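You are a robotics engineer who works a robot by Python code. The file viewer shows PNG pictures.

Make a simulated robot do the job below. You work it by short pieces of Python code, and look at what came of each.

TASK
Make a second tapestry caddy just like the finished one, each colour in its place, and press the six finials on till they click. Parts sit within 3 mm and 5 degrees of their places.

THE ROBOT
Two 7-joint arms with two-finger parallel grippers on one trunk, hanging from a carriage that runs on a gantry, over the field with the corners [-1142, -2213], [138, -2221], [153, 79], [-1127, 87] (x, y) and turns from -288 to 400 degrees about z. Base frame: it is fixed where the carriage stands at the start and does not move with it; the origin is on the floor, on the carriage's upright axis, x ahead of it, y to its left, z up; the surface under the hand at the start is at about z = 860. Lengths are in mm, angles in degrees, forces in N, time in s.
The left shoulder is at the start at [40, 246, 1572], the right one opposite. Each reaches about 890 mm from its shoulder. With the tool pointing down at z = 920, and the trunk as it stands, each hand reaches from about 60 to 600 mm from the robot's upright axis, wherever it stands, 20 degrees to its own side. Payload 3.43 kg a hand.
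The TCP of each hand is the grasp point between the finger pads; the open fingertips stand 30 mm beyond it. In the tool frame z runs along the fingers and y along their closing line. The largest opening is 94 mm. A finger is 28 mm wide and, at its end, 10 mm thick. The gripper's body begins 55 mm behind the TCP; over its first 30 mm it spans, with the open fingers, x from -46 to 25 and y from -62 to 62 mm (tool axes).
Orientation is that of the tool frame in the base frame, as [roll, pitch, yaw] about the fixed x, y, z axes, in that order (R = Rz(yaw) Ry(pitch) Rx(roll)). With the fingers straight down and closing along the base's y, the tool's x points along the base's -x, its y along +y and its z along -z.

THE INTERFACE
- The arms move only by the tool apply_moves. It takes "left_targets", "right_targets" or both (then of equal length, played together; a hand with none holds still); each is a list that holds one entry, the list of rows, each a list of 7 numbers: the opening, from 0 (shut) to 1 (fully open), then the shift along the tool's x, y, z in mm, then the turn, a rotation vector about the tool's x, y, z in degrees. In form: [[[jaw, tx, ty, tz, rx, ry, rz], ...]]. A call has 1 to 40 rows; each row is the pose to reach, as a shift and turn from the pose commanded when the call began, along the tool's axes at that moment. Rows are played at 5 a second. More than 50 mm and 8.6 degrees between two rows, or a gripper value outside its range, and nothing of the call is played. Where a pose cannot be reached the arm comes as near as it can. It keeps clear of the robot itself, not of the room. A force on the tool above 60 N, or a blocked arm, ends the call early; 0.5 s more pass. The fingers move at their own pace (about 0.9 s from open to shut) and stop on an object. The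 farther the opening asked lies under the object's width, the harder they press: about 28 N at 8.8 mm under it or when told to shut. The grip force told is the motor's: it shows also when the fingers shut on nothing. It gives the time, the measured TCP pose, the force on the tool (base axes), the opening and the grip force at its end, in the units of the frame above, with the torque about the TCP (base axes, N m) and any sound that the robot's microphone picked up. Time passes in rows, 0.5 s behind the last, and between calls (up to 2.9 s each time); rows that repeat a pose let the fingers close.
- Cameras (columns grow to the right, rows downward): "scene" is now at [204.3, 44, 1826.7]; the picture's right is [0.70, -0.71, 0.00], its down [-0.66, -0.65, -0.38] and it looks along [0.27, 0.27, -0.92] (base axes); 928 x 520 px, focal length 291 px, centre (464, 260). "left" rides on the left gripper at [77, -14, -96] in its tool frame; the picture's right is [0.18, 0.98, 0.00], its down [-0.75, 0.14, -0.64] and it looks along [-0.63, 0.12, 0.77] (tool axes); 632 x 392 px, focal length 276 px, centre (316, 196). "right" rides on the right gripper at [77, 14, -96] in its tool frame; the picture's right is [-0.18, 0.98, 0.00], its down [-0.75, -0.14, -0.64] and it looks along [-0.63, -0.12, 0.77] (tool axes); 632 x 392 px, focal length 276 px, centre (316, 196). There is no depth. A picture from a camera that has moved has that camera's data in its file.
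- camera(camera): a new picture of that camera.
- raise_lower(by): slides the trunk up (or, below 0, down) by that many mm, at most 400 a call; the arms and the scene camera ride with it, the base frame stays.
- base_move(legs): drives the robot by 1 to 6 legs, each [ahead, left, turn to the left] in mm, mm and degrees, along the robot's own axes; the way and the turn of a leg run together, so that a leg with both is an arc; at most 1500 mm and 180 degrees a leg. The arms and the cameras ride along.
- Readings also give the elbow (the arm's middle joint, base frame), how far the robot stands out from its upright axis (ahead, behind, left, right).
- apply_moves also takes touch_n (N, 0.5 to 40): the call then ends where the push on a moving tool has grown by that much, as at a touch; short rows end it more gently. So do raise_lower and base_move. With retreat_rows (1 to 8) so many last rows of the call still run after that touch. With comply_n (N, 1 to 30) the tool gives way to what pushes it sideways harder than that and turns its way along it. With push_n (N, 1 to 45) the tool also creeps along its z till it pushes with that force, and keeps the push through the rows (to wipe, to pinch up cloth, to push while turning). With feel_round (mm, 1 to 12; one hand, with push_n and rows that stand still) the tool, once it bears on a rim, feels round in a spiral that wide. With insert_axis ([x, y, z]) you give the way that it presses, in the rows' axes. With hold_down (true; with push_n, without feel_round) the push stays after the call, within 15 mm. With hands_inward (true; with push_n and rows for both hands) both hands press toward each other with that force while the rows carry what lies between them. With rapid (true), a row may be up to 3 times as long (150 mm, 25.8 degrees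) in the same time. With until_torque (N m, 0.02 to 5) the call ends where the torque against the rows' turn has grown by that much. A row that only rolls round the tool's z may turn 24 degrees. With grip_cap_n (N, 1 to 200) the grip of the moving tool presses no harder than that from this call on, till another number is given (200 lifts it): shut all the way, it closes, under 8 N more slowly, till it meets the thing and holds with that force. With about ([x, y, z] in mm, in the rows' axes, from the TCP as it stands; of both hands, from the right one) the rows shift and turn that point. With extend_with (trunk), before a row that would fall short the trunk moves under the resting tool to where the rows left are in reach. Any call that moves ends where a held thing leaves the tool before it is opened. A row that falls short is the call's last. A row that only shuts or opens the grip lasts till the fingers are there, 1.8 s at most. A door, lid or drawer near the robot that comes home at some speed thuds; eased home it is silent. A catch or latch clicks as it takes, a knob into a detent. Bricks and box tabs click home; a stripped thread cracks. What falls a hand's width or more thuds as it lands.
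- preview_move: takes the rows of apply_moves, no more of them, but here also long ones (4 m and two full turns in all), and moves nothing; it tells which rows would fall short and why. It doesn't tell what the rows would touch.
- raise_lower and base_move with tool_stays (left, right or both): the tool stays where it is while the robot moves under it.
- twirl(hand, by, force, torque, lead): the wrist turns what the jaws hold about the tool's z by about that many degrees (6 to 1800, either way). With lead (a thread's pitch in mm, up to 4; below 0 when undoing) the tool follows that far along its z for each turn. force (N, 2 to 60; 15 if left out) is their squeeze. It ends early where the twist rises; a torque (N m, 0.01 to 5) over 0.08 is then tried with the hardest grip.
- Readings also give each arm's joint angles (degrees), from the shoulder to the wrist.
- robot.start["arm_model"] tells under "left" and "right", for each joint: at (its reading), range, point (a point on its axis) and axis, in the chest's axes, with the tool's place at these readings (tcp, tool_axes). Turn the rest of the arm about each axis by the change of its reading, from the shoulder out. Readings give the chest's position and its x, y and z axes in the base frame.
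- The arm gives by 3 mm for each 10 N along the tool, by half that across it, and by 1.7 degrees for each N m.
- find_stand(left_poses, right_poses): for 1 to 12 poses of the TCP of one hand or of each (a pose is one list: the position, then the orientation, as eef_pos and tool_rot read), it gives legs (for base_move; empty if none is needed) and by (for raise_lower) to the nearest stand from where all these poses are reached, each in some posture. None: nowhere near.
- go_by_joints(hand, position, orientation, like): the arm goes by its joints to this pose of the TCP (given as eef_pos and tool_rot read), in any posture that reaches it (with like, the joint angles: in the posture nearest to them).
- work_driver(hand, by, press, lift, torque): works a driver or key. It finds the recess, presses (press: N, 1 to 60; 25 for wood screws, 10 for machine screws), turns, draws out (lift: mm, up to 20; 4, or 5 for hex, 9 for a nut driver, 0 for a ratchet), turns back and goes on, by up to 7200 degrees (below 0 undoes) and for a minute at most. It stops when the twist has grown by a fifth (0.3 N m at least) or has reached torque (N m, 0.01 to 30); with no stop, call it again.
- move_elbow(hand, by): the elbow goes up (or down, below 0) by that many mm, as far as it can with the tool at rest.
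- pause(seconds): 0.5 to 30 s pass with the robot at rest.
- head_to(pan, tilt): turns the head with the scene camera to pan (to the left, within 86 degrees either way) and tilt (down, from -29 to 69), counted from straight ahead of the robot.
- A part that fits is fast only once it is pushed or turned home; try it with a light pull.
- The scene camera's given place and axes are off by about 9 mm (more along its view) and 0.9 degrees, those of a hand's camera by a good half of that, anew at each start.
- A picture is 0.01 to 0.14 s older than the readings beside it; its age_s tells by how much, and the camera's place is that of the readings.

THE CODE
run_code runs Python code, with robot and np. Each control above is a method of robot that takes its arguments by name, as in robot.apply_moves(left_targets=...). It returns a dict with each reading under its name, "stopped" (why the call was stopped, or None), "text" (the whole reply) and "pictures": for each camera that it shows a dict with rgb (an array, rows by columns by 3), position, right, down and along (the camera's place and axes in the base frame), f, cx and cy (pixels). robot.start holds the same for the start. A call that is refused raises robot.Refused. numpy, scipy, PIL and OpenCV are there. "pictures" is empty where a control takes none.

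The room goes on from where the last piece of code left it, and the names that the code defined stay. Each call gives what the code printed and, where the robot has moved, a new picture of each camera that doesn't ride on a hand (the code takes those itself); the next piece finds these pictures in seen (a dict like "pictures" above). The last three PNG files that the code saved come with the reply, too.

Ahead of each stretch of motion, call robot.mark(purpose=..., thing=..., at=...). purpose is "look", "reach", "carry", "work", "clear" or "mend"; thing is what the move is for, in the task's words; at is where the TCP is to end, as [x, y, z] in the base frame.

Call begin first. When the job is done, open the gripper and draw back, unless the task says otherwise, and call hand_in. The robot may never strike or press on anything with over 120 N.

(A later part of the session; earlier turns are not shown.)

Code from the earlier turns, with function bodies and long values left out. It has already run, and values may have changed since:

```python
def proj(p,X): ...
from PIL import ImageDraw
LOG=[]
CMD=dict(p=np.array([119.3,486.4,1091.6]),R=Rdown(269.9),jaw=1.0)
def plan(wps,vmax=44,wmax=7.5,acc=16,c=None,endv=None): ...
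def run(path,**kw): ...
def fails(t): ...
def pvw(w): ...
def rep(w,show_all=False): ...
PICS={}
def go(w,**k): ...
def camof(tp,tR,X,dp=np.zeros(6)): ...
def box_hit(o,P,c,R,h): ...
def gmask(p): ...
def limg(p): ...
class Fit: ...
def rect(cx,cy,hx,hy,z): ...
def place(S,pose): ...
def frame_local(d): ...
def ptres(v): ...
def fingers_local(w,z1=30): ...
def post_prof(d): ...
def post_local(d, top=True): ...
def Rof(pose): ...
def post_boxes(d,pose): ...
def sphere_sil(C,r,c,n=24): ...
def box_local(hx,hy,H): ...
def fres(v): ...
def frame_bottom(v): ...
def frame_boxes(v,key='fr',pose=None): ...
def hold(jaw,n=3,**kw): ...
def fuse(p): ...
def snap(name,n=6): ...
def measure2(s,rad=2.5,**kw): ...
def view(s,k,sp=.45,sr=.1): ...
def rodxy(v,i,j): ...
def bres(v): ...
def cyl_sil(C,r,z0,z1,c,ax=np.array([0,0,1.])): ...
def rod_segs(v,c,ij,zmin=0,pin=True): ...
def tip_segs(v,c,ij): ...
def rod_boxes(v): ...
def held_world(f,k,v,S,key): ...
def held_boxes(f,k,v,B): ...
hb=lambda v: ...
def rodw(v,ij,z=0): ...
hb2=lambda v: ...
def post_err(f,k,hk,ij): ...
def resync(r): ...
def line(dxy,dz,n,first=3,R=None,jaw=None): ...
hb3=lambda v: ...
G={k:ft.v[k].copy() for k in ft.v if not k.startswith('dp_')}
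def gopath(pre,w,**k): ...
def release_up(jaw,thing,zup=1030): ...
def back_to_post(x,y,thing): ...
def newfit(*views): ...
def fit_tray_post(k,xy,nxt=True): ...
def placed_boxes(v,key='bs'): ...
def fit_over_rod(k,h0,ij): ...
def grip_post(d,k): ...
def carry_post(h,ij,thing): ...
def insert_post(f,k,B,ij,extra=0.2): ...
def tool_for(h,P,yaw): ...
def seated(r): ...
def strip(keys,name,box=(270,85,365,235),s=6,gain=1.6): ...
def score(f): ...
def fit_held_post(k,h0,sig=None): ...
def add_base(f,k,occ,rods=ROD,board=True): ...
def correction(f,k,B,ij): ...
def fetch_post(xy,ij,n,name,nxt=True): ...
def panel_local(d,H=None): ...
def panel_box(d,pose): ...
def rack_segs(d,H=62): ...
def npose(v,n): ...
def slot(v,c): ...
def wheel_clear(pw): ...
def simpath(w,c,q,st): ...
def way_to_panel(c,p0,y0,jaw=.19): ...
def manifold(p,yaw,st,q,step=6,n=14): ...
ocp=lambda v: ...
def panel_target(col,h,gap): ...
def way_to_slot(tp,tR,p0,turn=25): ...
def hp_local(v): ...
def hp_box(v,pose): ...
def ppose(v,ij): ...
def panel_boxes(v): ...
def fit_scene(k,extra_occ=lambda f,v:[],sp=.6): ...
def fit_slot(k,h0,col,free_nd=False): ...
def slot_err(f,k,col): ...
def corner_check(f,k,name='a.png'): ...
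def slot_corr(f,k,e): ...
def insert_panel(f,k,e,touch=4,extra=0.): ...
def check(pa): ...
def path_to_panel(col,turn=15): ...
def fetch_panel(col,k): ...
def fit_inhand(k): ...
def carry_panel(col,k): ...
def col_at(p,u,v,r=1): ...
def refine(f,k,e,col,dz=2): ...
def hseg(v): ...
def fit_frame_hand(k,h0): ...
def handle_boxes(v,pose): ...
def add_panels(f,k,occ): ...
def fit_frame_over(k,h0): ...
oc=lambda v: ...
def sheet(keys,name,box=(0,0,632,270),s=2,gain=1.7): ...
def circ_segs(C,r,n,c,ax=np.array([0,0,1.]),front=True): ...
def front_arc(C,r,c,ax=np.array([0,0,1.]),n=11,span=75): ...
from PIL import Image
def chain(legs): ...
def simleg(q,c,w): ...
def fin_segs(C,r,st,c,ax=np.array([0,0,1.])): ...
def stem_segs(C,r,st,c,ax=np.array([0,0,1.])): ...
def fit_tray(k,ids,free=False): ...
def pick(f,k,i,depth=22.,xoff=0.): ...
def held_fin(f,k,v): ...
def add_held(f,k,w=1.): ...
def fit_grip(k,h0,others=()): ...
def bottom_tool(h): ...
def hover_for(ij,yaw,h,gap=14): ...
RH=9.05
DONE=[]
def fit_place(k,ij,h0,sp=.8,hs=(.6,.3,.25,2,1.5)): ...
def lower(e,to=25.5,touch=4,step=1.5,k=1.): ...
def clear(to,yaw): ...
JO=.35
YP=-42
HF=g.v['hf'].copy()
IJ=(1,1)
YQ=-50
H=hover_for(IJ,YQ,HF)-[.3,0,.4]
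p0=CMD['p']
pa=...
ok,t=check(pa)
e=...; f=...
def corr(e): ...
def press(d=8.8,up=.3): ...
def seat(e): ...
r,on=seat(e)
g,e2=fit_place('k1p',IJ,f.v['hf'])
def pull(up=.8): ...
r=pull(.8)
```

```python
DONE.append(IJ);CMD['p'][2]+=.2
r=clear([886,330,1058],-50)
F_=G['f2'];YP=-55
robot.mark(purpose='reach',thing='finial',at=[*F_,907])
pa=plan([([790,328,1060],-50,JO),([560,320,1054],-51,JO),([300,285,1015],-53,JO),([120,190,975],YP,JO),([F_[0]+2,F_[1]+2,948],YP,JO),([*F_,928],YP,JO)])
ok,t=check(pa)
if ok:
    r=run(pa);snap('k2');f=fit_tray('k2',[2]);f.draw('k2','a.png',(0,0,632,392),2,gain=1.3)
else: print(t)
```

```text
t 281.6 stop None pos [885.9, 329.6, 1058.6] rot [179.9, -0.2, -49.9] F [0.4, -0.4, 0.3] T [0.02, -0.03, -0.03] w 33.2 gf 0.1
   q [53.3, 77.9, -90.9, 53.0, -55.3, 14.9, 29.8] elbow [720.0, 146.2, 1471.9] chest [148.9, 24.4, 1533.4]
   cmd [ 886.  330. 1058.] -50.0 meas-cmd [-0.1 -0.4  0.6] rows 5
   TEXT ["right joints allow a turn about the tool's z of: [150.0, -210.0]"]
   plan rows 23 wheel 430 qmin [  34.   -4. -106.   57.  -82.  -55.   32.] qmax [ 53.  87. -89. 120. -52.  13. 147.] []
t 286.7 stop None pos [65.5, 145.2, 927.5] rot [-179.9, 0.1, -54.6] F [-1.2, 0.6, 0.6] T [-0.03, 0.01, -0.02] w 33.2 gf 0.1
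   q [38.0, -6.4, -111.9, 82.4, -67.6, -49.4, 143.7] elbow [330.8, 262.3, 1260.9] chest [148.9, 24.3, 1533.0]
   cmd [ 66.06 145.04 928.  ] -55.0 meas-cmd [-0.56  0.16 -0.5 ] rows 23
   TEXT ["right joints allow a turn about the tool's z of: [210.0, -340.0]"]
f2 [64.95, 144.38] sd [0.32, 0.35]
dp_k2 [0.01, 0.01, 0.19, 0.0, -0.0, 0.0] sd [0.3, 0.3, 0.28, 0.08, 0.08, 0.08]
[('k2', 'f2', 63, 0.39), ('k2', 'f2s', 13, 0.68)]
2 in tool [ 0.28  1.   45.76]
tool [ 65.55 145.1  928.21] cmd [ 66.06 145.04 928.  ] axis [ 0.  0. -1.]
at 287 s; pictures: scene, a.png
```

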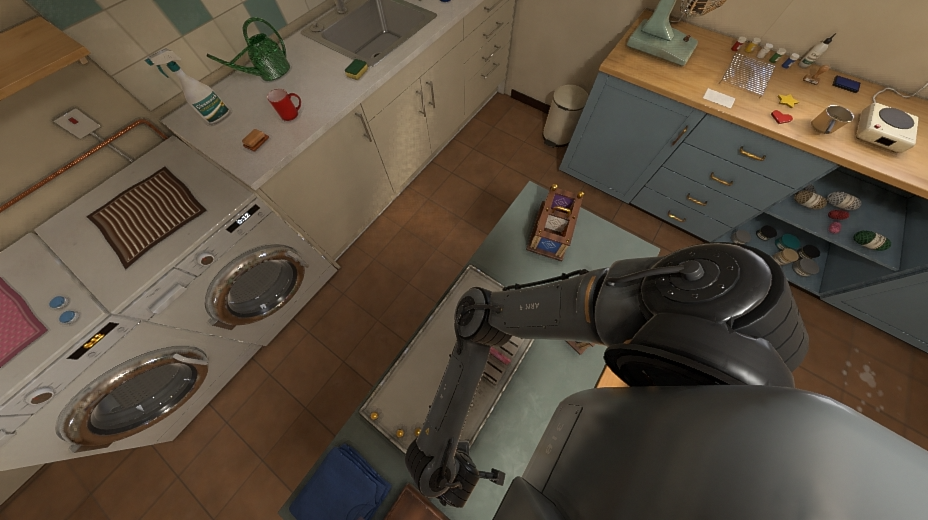

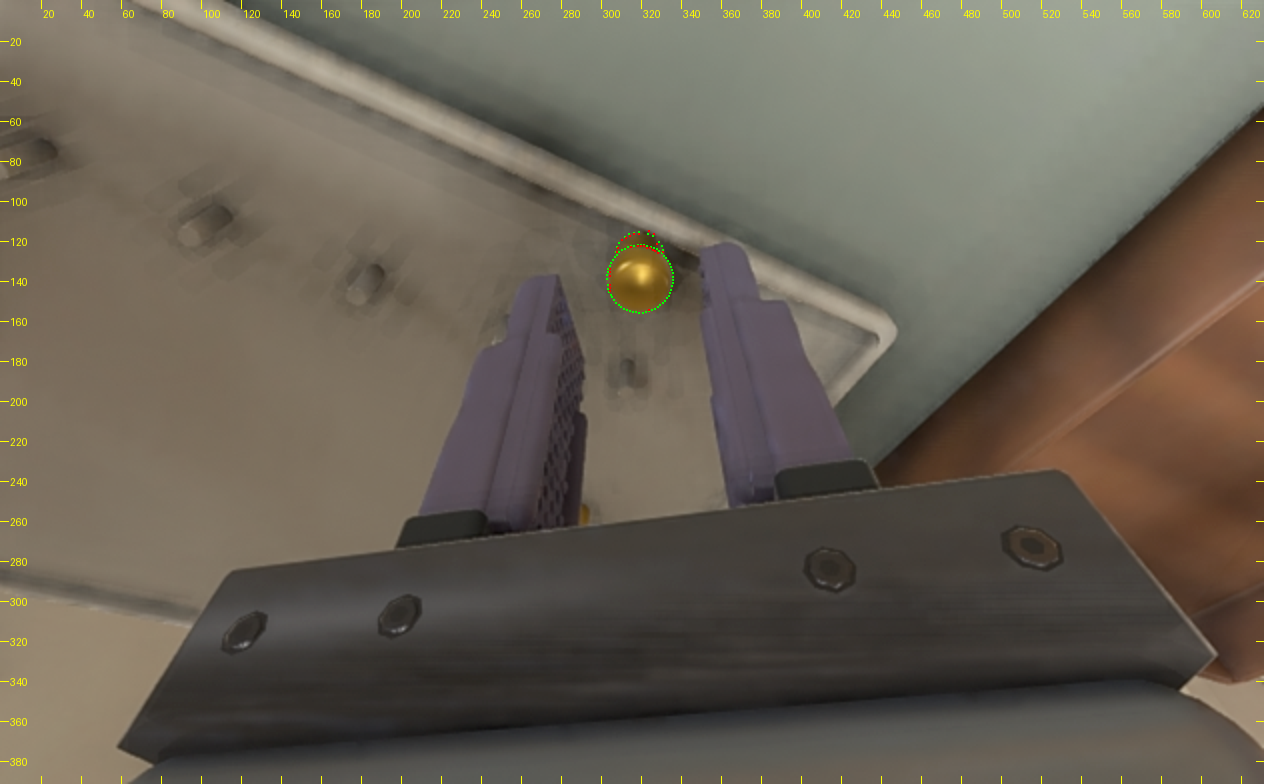

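```python
f.draw('k2','b.png',(280,90,370,170),10)
# rim cross-section from several views: intensity profile along world y for assumed heights
from scipy.ndimage import map_coordinates
def prof(k,x0,x1,z,ys):
    p=PICS[k];c=camof(p['cmd_p'],p['cmd_R'],G['X']);L=p['rgb'].astype(float)
    out=[]
    for x in np.linspace(x0,x1,12):
        U=proj(c,np.c_[np.full(len(ys),x),ys-0.007*(x-65)*0,np.full(len(ys),z)])
        out.append([map_coordinates(L[...,ch],[U[:,1],U[:,0]],order=1,mode='nearest') for ch in range(3)])
    return np.mean(out,0).T,c['position']
ys=np.arange(118,150,.1);rowsI=[]
for k in ['k2','k1','g2','g3','g4','g5','g6','a1','a2']:
    p=PICS[k];c=camof(p['cmd_p'],p['cmd_R'],G['X']);U=proj(c,[[100,133,874],[150,133,874]])
    print(k,c['position'].round(0),U.round(0).tolist())
    if (U>0).all() and (U[:,0]<630).all() and (U[:,1]<260).all():
        P,cp=prof(k,100,150,874,ys);rowsI.append((k,P,cp))
im=np.concatenate([np.repeat(P[None],50,0) for k,P,cp in rowsI]).clip(0,255).astype(np.uint8)
im=Image.fromarray(im).resize((1280,im.shape[0]*2));d=ImageDraw.Draw(im)
for n,(k,P,cp) in enumerate(rowsI): d.text((2,n*100+20),f'{k} dy/dz={(cp[1]-133)/(cp[2]-874):.2f}',fill=(255,0,0))
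for y in range(118,150,2): d.text(((y-118)*40,0),str(y),fill=(255,255,0));d.line([((y-118)*40,0),((y-118)*40,10)],fill=(255,255,0))
im.save('a.png')
```

```text
k2 [  98.   78. 1023.] [[269.0, 89.0], [169.0, 45.0]]
k1 [ 268.  165. 1023.] [[574.0, 135.0], [532.0, 82.0]]
g2 [ 254.  170. 1043.] [[397.0, 201.0], [396.0, 147.0]]
g3 [ 212.  171. 1043.] [[398.0, 158.0], [397.0, 87.0]]
g4 [ 170.  171. 1043.] [[397.0, 98.0], [396.0, 1.0]]
g5 [ 126.  171. 1043.] [[398.0, 15.0], [396.0, -131.0]]
g6 [  83.  172. 1043.] [[399.0, -106.0], [399.0, -342.0]]
a1 [ 304.  275. 1085.] [[789.0, -111.0], [748.0, -184.0]]
a2 [ 302.  170. 1094.] [[385.0, 203.0], [384.0, 164.0]]
at 287 s; pictures: b.png, a.png
```

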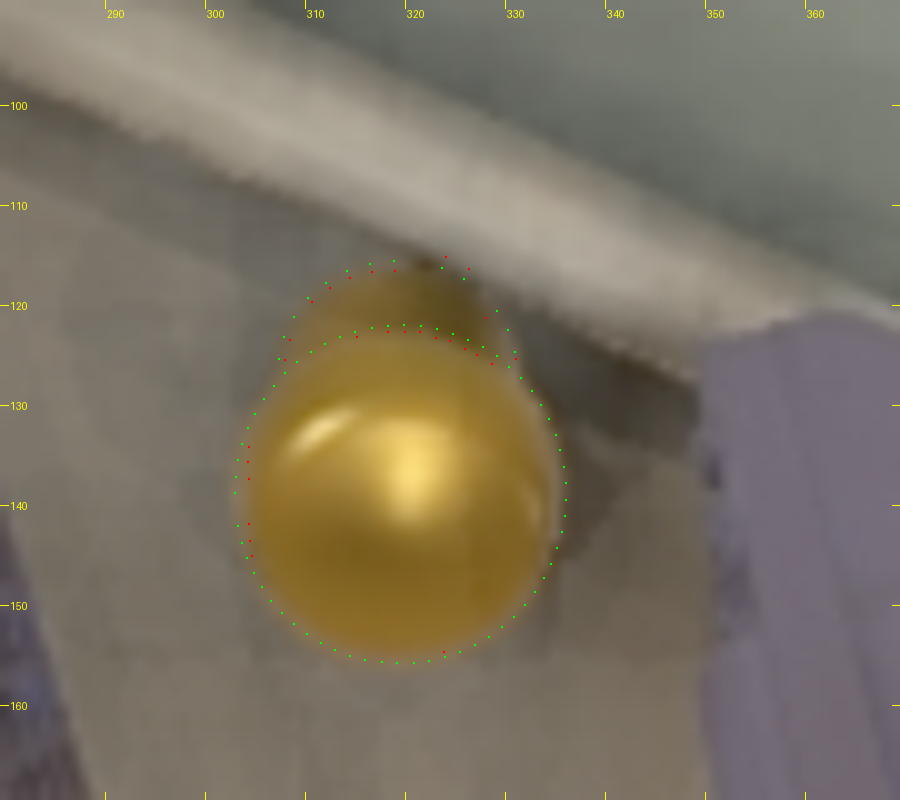

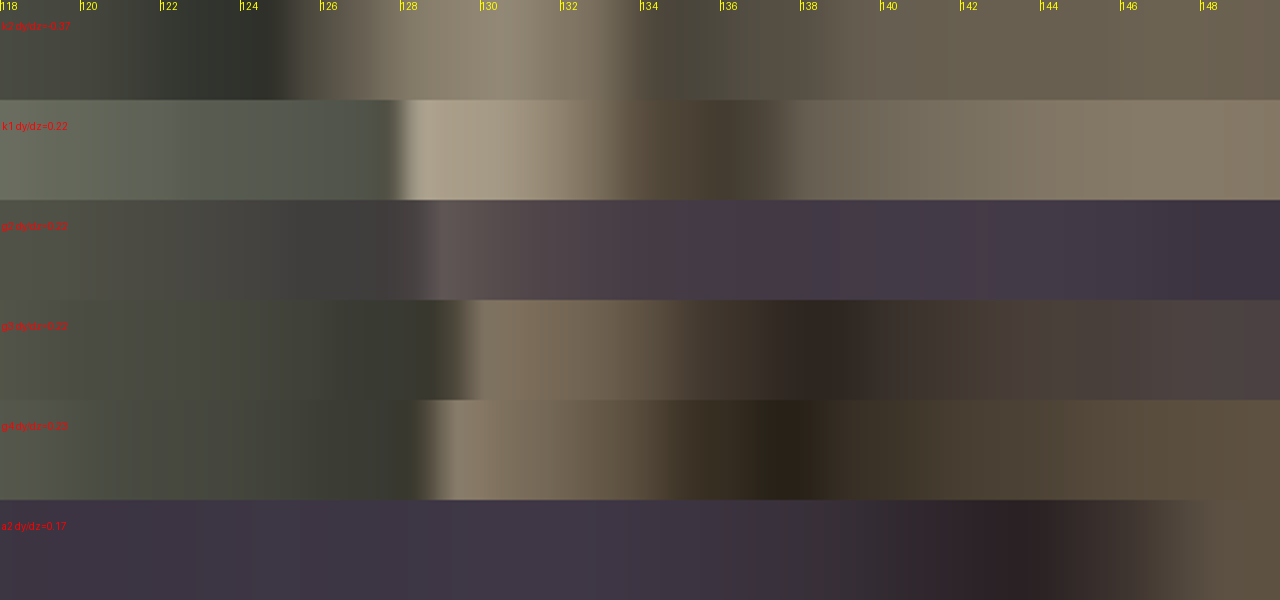

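```python
def pick(f,k,i,depth=22.,xoff=0.,**kw):
    tp,tR=f.tool(k);C=np.array([*f.v[f'f{i}'],f.v['fin'][1]])
    T=C-tR@np.array([xoff,0,depth])
    T=T+.6*(CMD['p']-tp)
    pa=plan([((T+CMD['p'])/2*[0,0,1]+T*[1,1,0],CMD['R'],CMD['jaw']),(T,CMD['R'],CMD['jaw'])],vmax=12,acc=8)
    pa+=[pa[-1],(pa[-1][0],pa[-1][1],0.),(pa[-1][0],pa[-1][1],0.)]
    return run(pa,**kw)
def grip_fit(k,depth):
    a,b=G['fin'].copy(),G['st'].copy()
    G['fin']=np.array([RH,882.45]);G['st']=np.array([7.05,15.5])
    g=fit_grip(k,[0,.1,depth+.1,0,0]);g.draw(k,'b.png',(270,100,380,200),8)
    G['fin'],G['st']=a,b
    return g.v['hf'].copy()
r=pick(f,'k2',2,depth=24.2,touch_n=6)
snap('k2g');HF=grip_fit('k2g',24.2)
```

```text
t 289.1 stop None pos [65.8, 143.9, 907.0] rot [-179.9, -0.1, -54.7] F [-0.9, 0.6, 0.0] T [0.01, -0.02, -0.05] w 17.0 gf 28.5
   q [36.9, -6.7, -113.8, 78.7, -62.3, -48.5, 139.2] elbow [323.8, 253.8, 1260.8] chest [148.9, 24.4, 1533.0]
   cmd [ 65.23 144.3  906.52] -55.0 meas-cmd [ 0.57 -0.4   0.48] rows 7
   TEXT ["right joints allow a turn about the tool's z of: [200.0, -330.0]"]
hf [-0.97, 0.19, 24.31, -1.47, -2.2] sd [0.23, 0.16, 0.36, 0.74, 0.88]
dp_k2g [0.0, 0.0, 0.0, 0.0, -0.0, -0.0] sd [0.3, 0.3, 0.3, 0.08, 0.08, 0.08]
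[('k2g', 'ball', 37, 0.14), ('k2g', 'stem', 13, 0.15)]
at 289 s; pictures: scene, b.png
```

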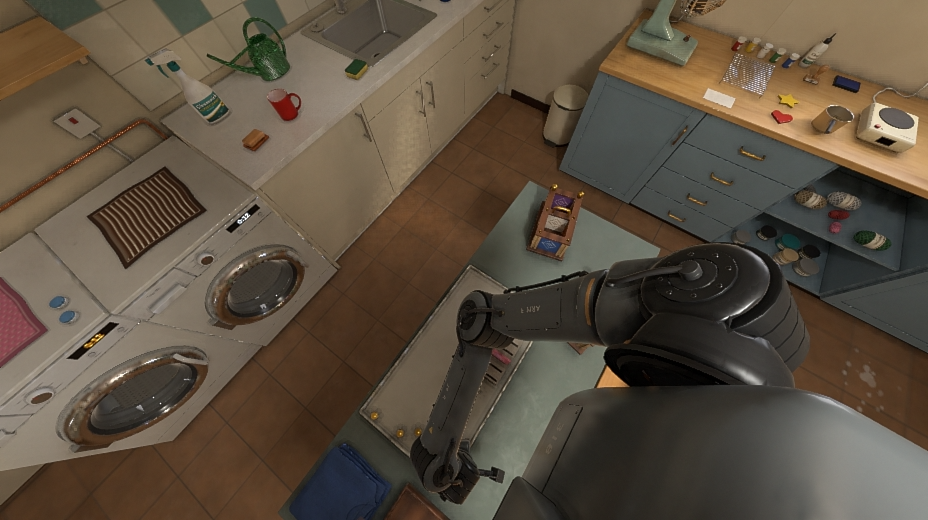

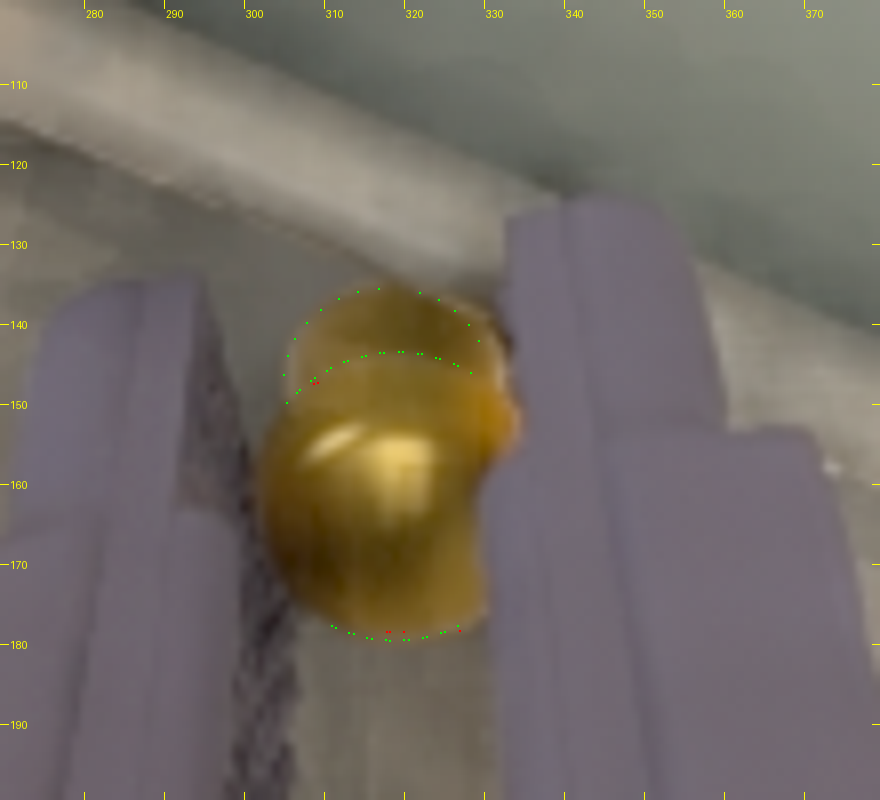

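```python
IJ=(0,-1);YQ=-76.3
H=hover_for(IJ,YQ,HF)-[.2,0,.3];print(H)
robot.mark(purpose='carry',thing='finial',at=[H[0],H[1],1019])
p0=CMD['p']
pa=plan([(p0+[1,1,30],YP,0),([125,200,980],YP,0),([310,290,1030],-57,0),([560,280,1060],-67,0),([760,228,1066],-75,0),(H+[-6,-1,15],YQ,0),(H,YQ,0)])
ok,t=check(pa)
if ok:
    r=run(pa);snap('k2h');f,e=fit_place('k2h',IJ,HF);f.draw('k2h','a.png',(0,0,632,392),2,gain=1.3);f.draw('k2h','b.png',(280,100,370,190),10)
else: print(t)
```

```text
[ 832.99  220.34 1042.2 ]
   plan rows 23 wheel 441 qmin [  37.   -6. -113.   81.  -79.  -50.   68.] qmax [ 56. 100. -99. 124. -38.   8. 150.] []
t 294.1 stop None pos [834.3, 221.4, 1044.4] rot [-179.7, 0.2, -76.3] F [0.2, 0.0, -1.4] T [-0.01, 0.03, 0.0] w 17.0 gf 28.0
   q [60.3, 95.3, -112.0, 83.4, -38.5, 7.6, 67.6] elbow [735.0, 53.7, 1525.1] chest [148.9, 24.4, 1533.7]
   cmd [ 832.99  220.34 1042.2 ] -76.3 meas-cmd [1.31 1.06 2.2 ] rows 23
   TEXT ["right joints allow a turn about the tool's z of: [100.0, -240.0]"]
hf [-1.21, 0.21, 24.25, 2.41, -1.35] sd [0.18, 0.17, 0.24, 0.93, 0.89]
dp_k2h [-0.57, -0.24, 1.05, -0.01, 0.03, -0.07] sd [0.2, 0.17, 0.18, 0.09, 0.08, 0.07]
bs [822.6, 265.48, 880.67, 13.72] sd [0.09, 0.09, 0.05, 0.05]
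F [822.14, 264.9, 978.26, 13.77, -0.08, -0.05] sd [0.12, 0.12, 0.1, 0.06, 0.05, 0.05]
[('k2h', 'frame', 581, 0.16), ('k2h', 'holes', 40, 0.47), ('k2h', 'pins', 15, 0.28), ('k2h', 'tips', 10, 0.42), ('k2h', 'board', 172, 0.59), ('k2h', 'ball', 37, 0.5), ('k2h', 'stem', 13, 0.26)]
bottom-pin tip [-0.25 -0.1  15.56] in tool [  0.     0.21 -15.56] axis [-2.1  1.8] tool axis [0.17 0.19] tool-cmd [-0.1   0.59  1.79]
at 294 s; pictures: scene, a.png, b.png
```

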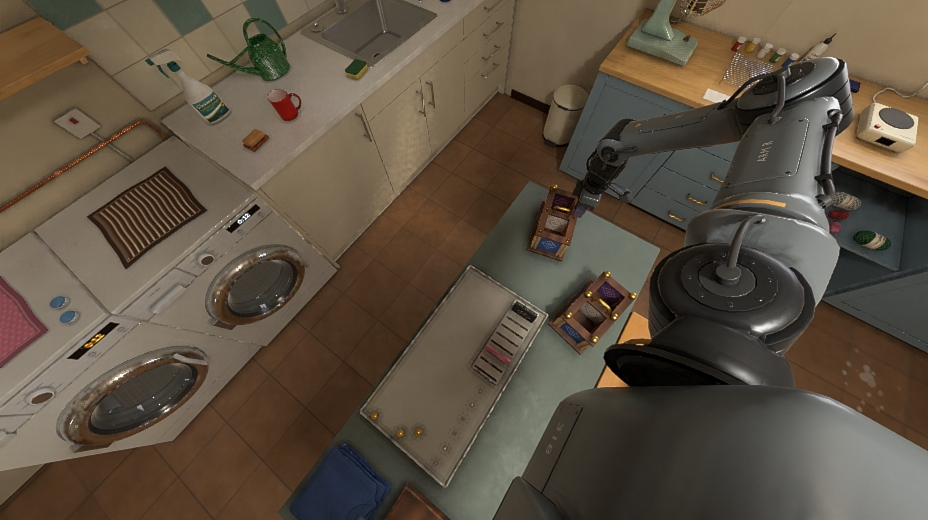

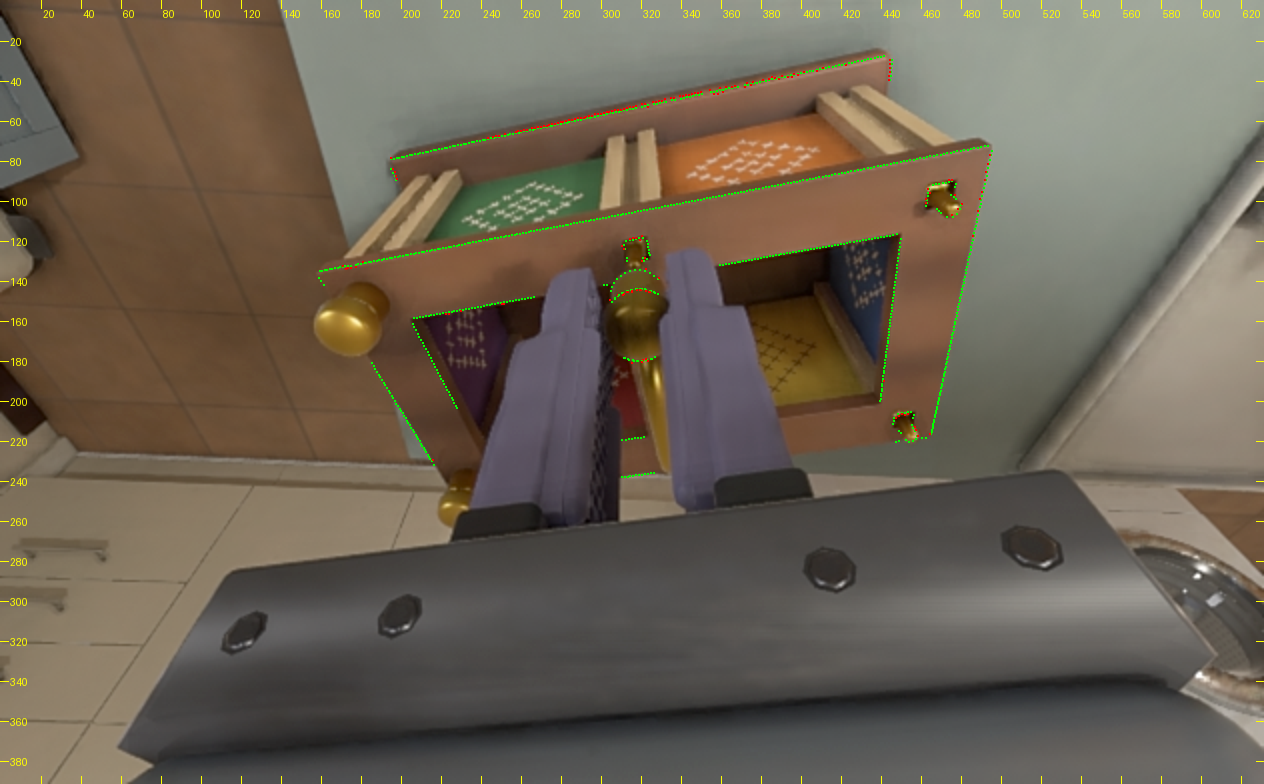

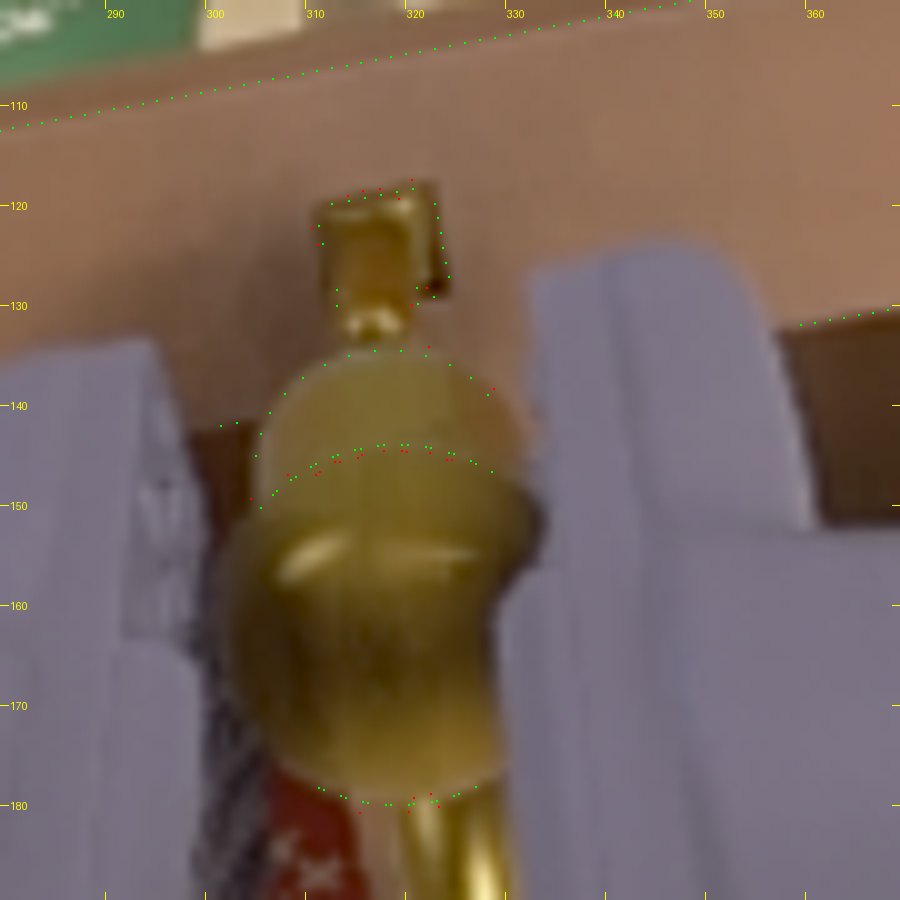

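```python
def finish(e,key,h):
    r,on=seat(e);print('on the pin by',round(on,1))
    snapped='snap' in r['text']
    if on>6 and not snapped:
        r=press(d=7.5,up=.2);snapped='snap' in r['text']
    elif snapped:
        r=pull(float(np.clip((3+r['right_force'][2])/2.6,.5,1.5)))
    snap(key);g,e2=fit_place(key,IJ,h);g.draw(key,'b.png',(280,100,370,190),10)
    print('SNAPPED',snapped);return r
r=finish(e,'k2p',f.v['hf'])
```

```text
t 297.0 stop stopped in row 12 (right hand): the force on the tool changed by as much as was asked; the commanded pose now lies on the row's line, as far along as the tool got pos [834.8, 220.8, 1018.7] rot [-179.7, 0.2, -76.2] F [0.6, -0.4, -0.1] T [0.0, 0.05, -0.02] w 17.0 gf 28.3
   q [57.8, 91.6, -114.4, 80.1, -33.6, 8.9, 69.4] elbow [736.5, 73.3, 1514.1] chest [148.9, 24.4, 1533.7]
   cmd [ 833.46  220.19 1015.65] -76.3 meas-cmd [1.34 0.61 3.05] rows 12
   TEXT ["right joints allow a turn about the tool's z of: [100.0, -240.0]", 'heard: snap', "stopped in row 12 (right hand): the force on the tool changed by as much as was asked; the commanded pose now lies on the row's line, as far along as the tool got"]
   went down 25.7 of gap 15.6 +10
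on the pin by 10.1
t 297.7 stop None pos [834.7, 220.8, 1018.7] rot [-179.4, 0.2, -76.3] F [2.6, 1.5, -4.0] T [0.04, 0.01, 0.0] w 17.0 gf 27.5
   q [57.8, 91.7, -114.4, 80.2, -33.5, 8.7, 69.4] elbow [735.4, 71.9, 1511.9] chest [149.0, 24.5, 1533.7]
   cmd [ 833.46  220.19 1017.62] -76.3 meas-cmd [1.24 0.61 1.08] rows 3
   TEXT ["right joints allow a turn about the tool's z of: [100.0, -240.0]"]
   mean F [2.39, 1.27, -3.64]
hf [-1.03, 0.22, 24.21, 2.06, -0.99] sd [0.16, 0.17, 0.23, 1.26, 0.99]
dp_k2p [-0.03, 0.22, 0.51, -0.02, -0.0, -0.09] sd [0.2, 0.14, 0.16, 0.09, 0.09, 0.07]
bs [822.6, 265.48, 880.67, 13.72] sd [0.1, 0.09, 0.05, 0.05]
F [822.12, 264.88, 978.27, 13.77, -0.07, -0.05] sd [0.13, 0.12, 0.1, 0.07, 0.05, 0.05]
[('k2p', 'frame', 541, 0.17), ('k2p', 'holes', 29, 0.32), ('k2p', 'pins', 8, 0.26), ('k2p', 'tips', 4, 0.44), ('k2p', 'board', 179, 0.61), ('k2p', 'ball', 35, 0.22), ('k2p', 'stem', 11, 0.58)]
bottom-pin tip [ 0.52 -0.36 -9.56] in tool [ 0.5  -0.36  9.56] axis [-1.8  1.5] tool axis [0.35 0.25] tool-cmd [0.16 0.55 1.23]
SNAPPED True
at 298 s; pictures: scene, b.png
```

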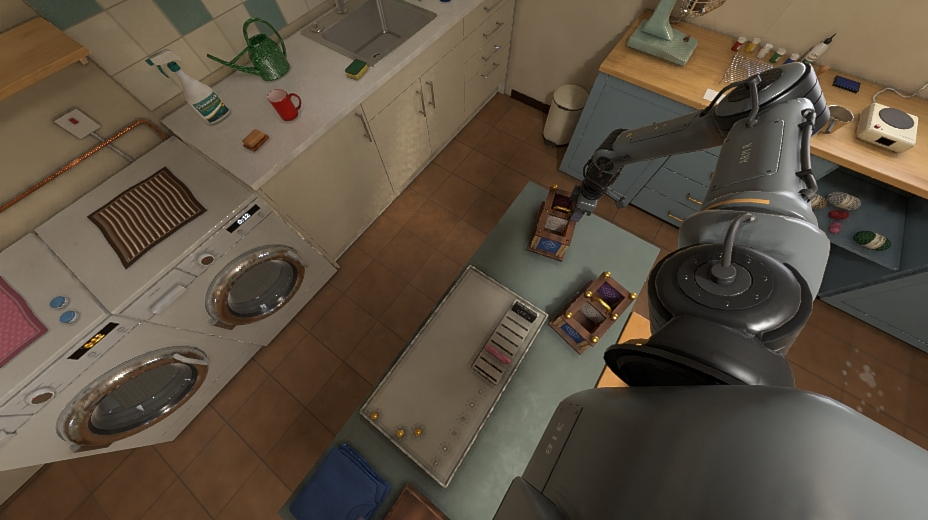

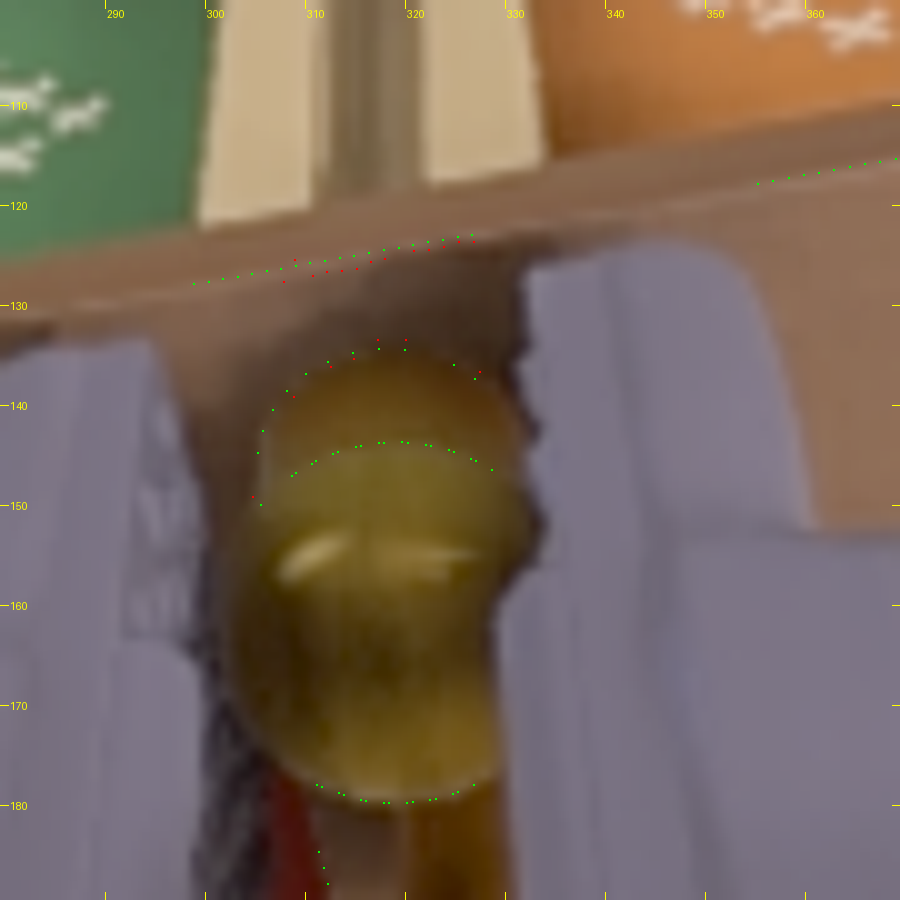

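```python
DONE.append(IJ);CMD['p'][2]=1019.5
r=clear([822,221,1058],-76)
F_=G['f3'];YP=-50
robot.mark(purpose='reach',thing='finial',at=[*F_,905])
pa=plan([([730,232,1058],-73,JO),([540,290,1050],-64,JO),([290,305,1012],-55,JO),([100,275,970],YP,JO),([F_[0]+3,F_[1],948],YP,JO),([*F_,928],YP,JO)])
ok,t=check(pa)
if ok:
    r=run(pa);snap('k3');G['fin']=np.array([9.2,882.45]);G['st']=np.array([7.15,15.5]);f=fit_tray('k3',[3,4]);f.draw('k3','a.png',(0,0,632,392),2,gain=1.3);f.draw('k3','b.png',(280,100,370,210),8)
else: print(t)
```

```text
t 299.9 stop None pos [822.7, 221.2, 1059.2] rot [-180.0, 0.0, -75.7] F [0.7, -0.2, 0.2] T [-0.01, 0.02, 0.01] w 32.8 gf 0.2
   q [60.0, 97.8, -108.7, 87.5, -41.6, 5.8, 67.2] elbow [736.5, 47.0, 1533.3] chest [148.9, 24.4, 1533.7]
   cmd [ 822.  221. 1058.] -76.0 meas-cmd [0.7 0.2 1.2] rows 5
   TEXT ["right joints allow a turn about the tool's z of: [100.0, -240.0]"]
   plan rows 22 wheel 467 qmin [  47.  -10. -109.   69.  -71.  -37.   68.] qmax [  62.   99. -105.  121.  -42.    5.  135.] []
t 304.8 stop None pos [39.3, 266.7, 928.5] rot [-179.9, 0.0, -50.0] F [0.1, -0.4, -0.3] T [0.02, -0.01, 0.0] w 32.8 gf 0.1
   q [46.9, -9.9, -108.1, 68.0, -64.0, -35.6, 126.5] elbow [308.4, 294.7, 1300.5] chest [148.9, 24.4, 1533.0]
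   cmd [ 40.64 267.83 928.  ] -50.0 meas-cmd [-1.34 -1.13  0.5 ] rows 22
   TEXT ["right joints allow a turn about the tool's z of: [180.0, -320.0]"]
f3 [40.84, 268.52] sd [0.32, 0.34]
f4 [9.9, 307.59] sd [0.36, 0.4]
dp_k3 [-0.01, -0.01, -0.07, -0.0, -0.0, 0.0] sd [0.3, 0.3, 0.27, 0.08, 0.08, 0.08]
[('k3', 'f3', 63, 0.18), ('k3', 'f3s', 15, 0.23), ('k3', 'f4', 32, 0.34), ('k3', 'f4s', 15, 0.22)]
3 in tool [-0.14 -1.42 45.97]
4 in tool [-49.95  -2.85  45.96]
tool [ 39.75 267.45 928.42] cmd [ 40.64 267.83 928.  ] axis [ 0.  0. -1.]
at 305 s; pictures: scene, a.png, b.png
```

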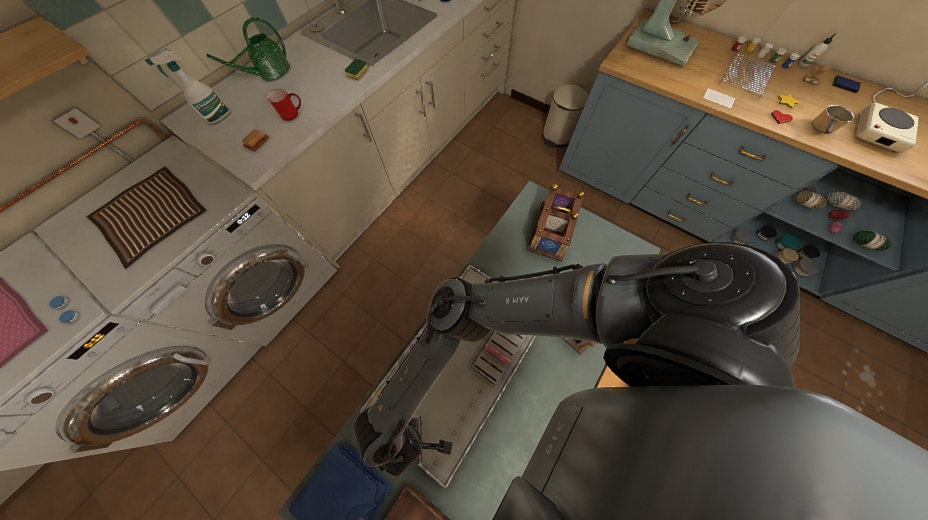

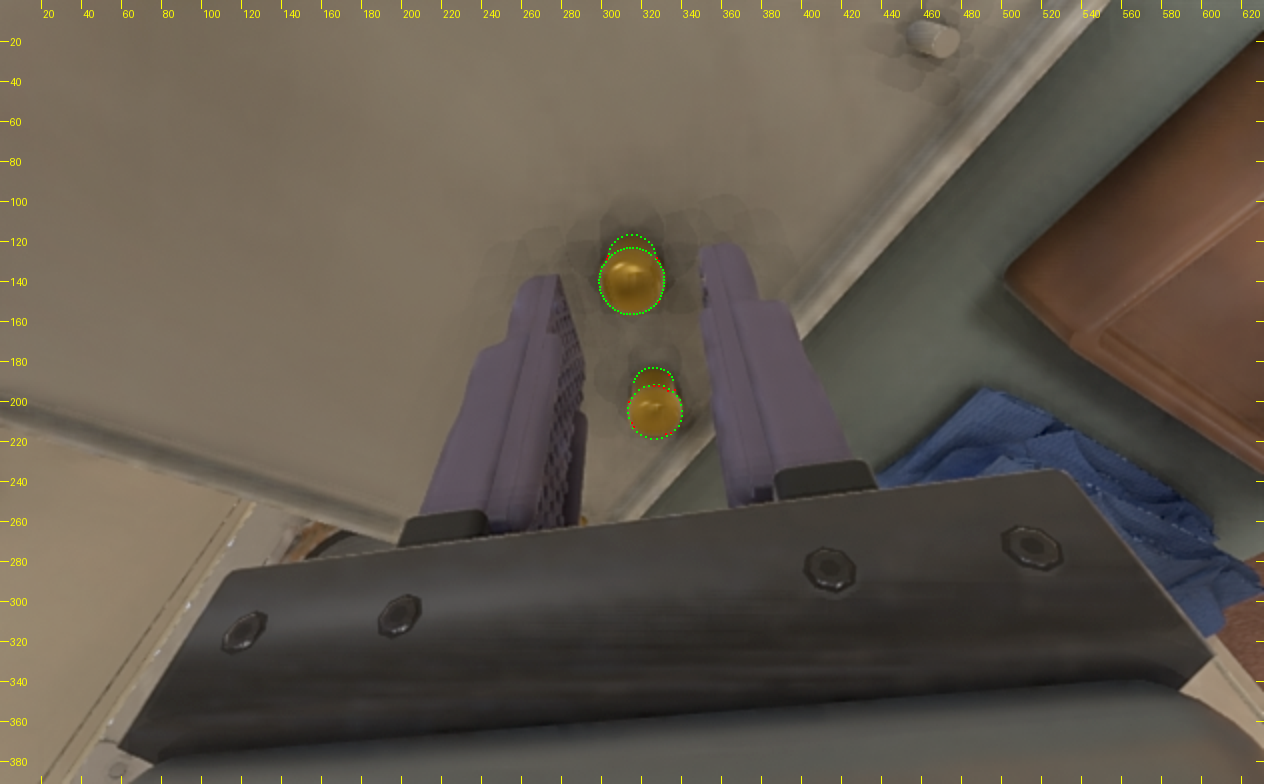

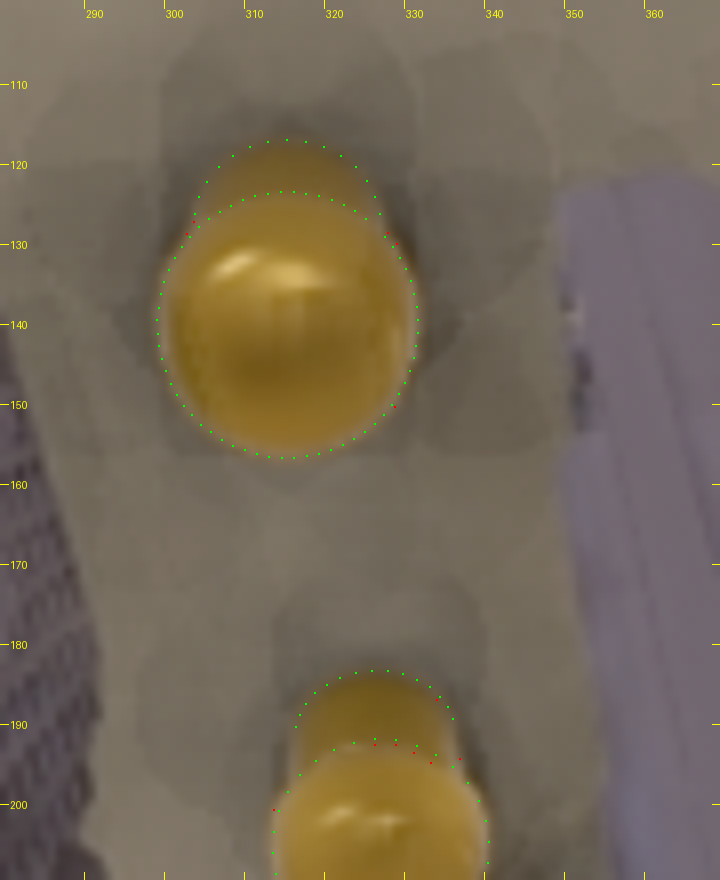

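```python
G['f4']=f.v['f4'].copy()
r=pick(f,'k3',3)
snap('k3g');HF=grip_fit('k3g',22)
assert 15.5<r['right_grip_width']<18 and abs(HF[3]-1.5)<5 and abs(HF[4])<5
IJ=(0,1);YQ=-76.3
H=hover_for(IJ,YQ,HF)-[.2,0,.5];print(H)
robot.mark(purpose='carry',thing='finial',at=[H[0],H[1],1017])
p0=CMD['p']
pa=plan([(p0+[1,0,30],YP,0),([110,282,980],YP,0),([310,315,1028],-56,0),([560,320,1056],-67,0),([745,313,1062],-75,0),(H+[-6,0,14],YQ,0),(H,YQ,0)])
ok,t=check(pa)
if ok:
    r=run(pa);snap('k3h');f,e=fit_place('k3h',IJ,HF);f.draw('k3h','a.png',(0,0,632,392),2,gain=1.3);f.draw('k3h','c.png',(280,100,370,190),10)
else: print(t)
```

```text
t 306.9 stop None pos [39.9, 268.3, 904.8] rot [-179.8, 0.0, -50.0] F [1.0, 0.0, -0.3] T [0.0, -0.02, -0.01] w 17.5 gf 28.0
   q [45.6, -11.1, -111.0, 63.0, -59.3, -33.6, 123.0] elbow [303.1, 291.2, 1298.9] chest [148.9, 24.4, 1533.7]
   cmd [ 41.33 268.72 904.2 ] -50.0 meas-cmd [-1.43 -0.42  0.6 ] rows 7
   TEXT ["right joints allow a turn about the tool's z of: [170.0, -320.0]"]
hf [-0.25, 0.05, 21.81, 1.59, 0.35] sd [0.24, 0.19, 0.36, 0.89, 1.15]
dp_k3g [-0.0, 0.0, 0.0, 0.0, -0.0, 0.0] sd [0.3, 0.3, 0.3, 0.08, 0.08, 0.08]
[('k3g', 'ball', 35, 0.23), ('k3g', 'stem', 13, 0.25)]
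[ 811.82  309.43 1039.51]
   plan rows 22 wheel 466 qmin [  47.  -10. -110.   66.  -73.  -37.   71.] qmax [  64.   89. -103.  119.  -46.    7.  136.] []
t 311.8 stop None pos [812.0, 309.2, 1039.6] rot [-179.8, 0.1, -76.2] F [-0.5, -0.4, -0.9] T [0.03, -0.01, -0.02] w 17.5 gf 27.8
   q [55.5, 85.2, -99.3, 76.7, -46.2, 6.4, 70.6] elbow [729.0, 112.7, 1496.7] chest [148.8, 23.6, 1536.8]
   cmd [ 811.82  309.43 1039.51] -76.3 meas-cmd [ 0.18 -0.23  0.09] rows 22
   TEXT ["right joints allow a turn about the tool's z of: [100.0, -240.0]"]
hf [0.02, 0.05, 21.85, 1.66, 0.61] sd [0.19, 0.19, 0.24, 0.95, 0.98]
dp_k3h [0.02, 0.07, 0.49, 0.02, 0.05, -0.07] sd [0.19, 0.19, 0.15, 0.11, 0.08, 0.07]
bs [822.58, 265.48, 880.67, 13.72] sd [0.1, 0.09, 0.05, 0.05]
F [822.15, 264.87, 978.26, 13.76, -0.09, -0.06] sd [0.13, 0.13, 0.1, 0.06, 0.05, 0.05]
[('k3h', 'frame', 732, 0.13), ('k3h', 'holes', 24, 0.31), ('k3h', 'pins', 7, 0.36), ('k3h', 'tips', 4, 0.41), ('k3h', 'board', 0, None), ('k3h', 'ball', 24, 0.19), ('k3h', 'stem', 13, 0.2)]
bottom-pin tip [-0.06 -0.34 14.37] in tool [  0.28   0.12 -14.37] axis [0.2 1.6] tool axis [0.03 0.16] tool-cmd [ 0.11 -0.16  0.91]
at 312 s; pictures: scene, b.png, a.png, c.png
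```

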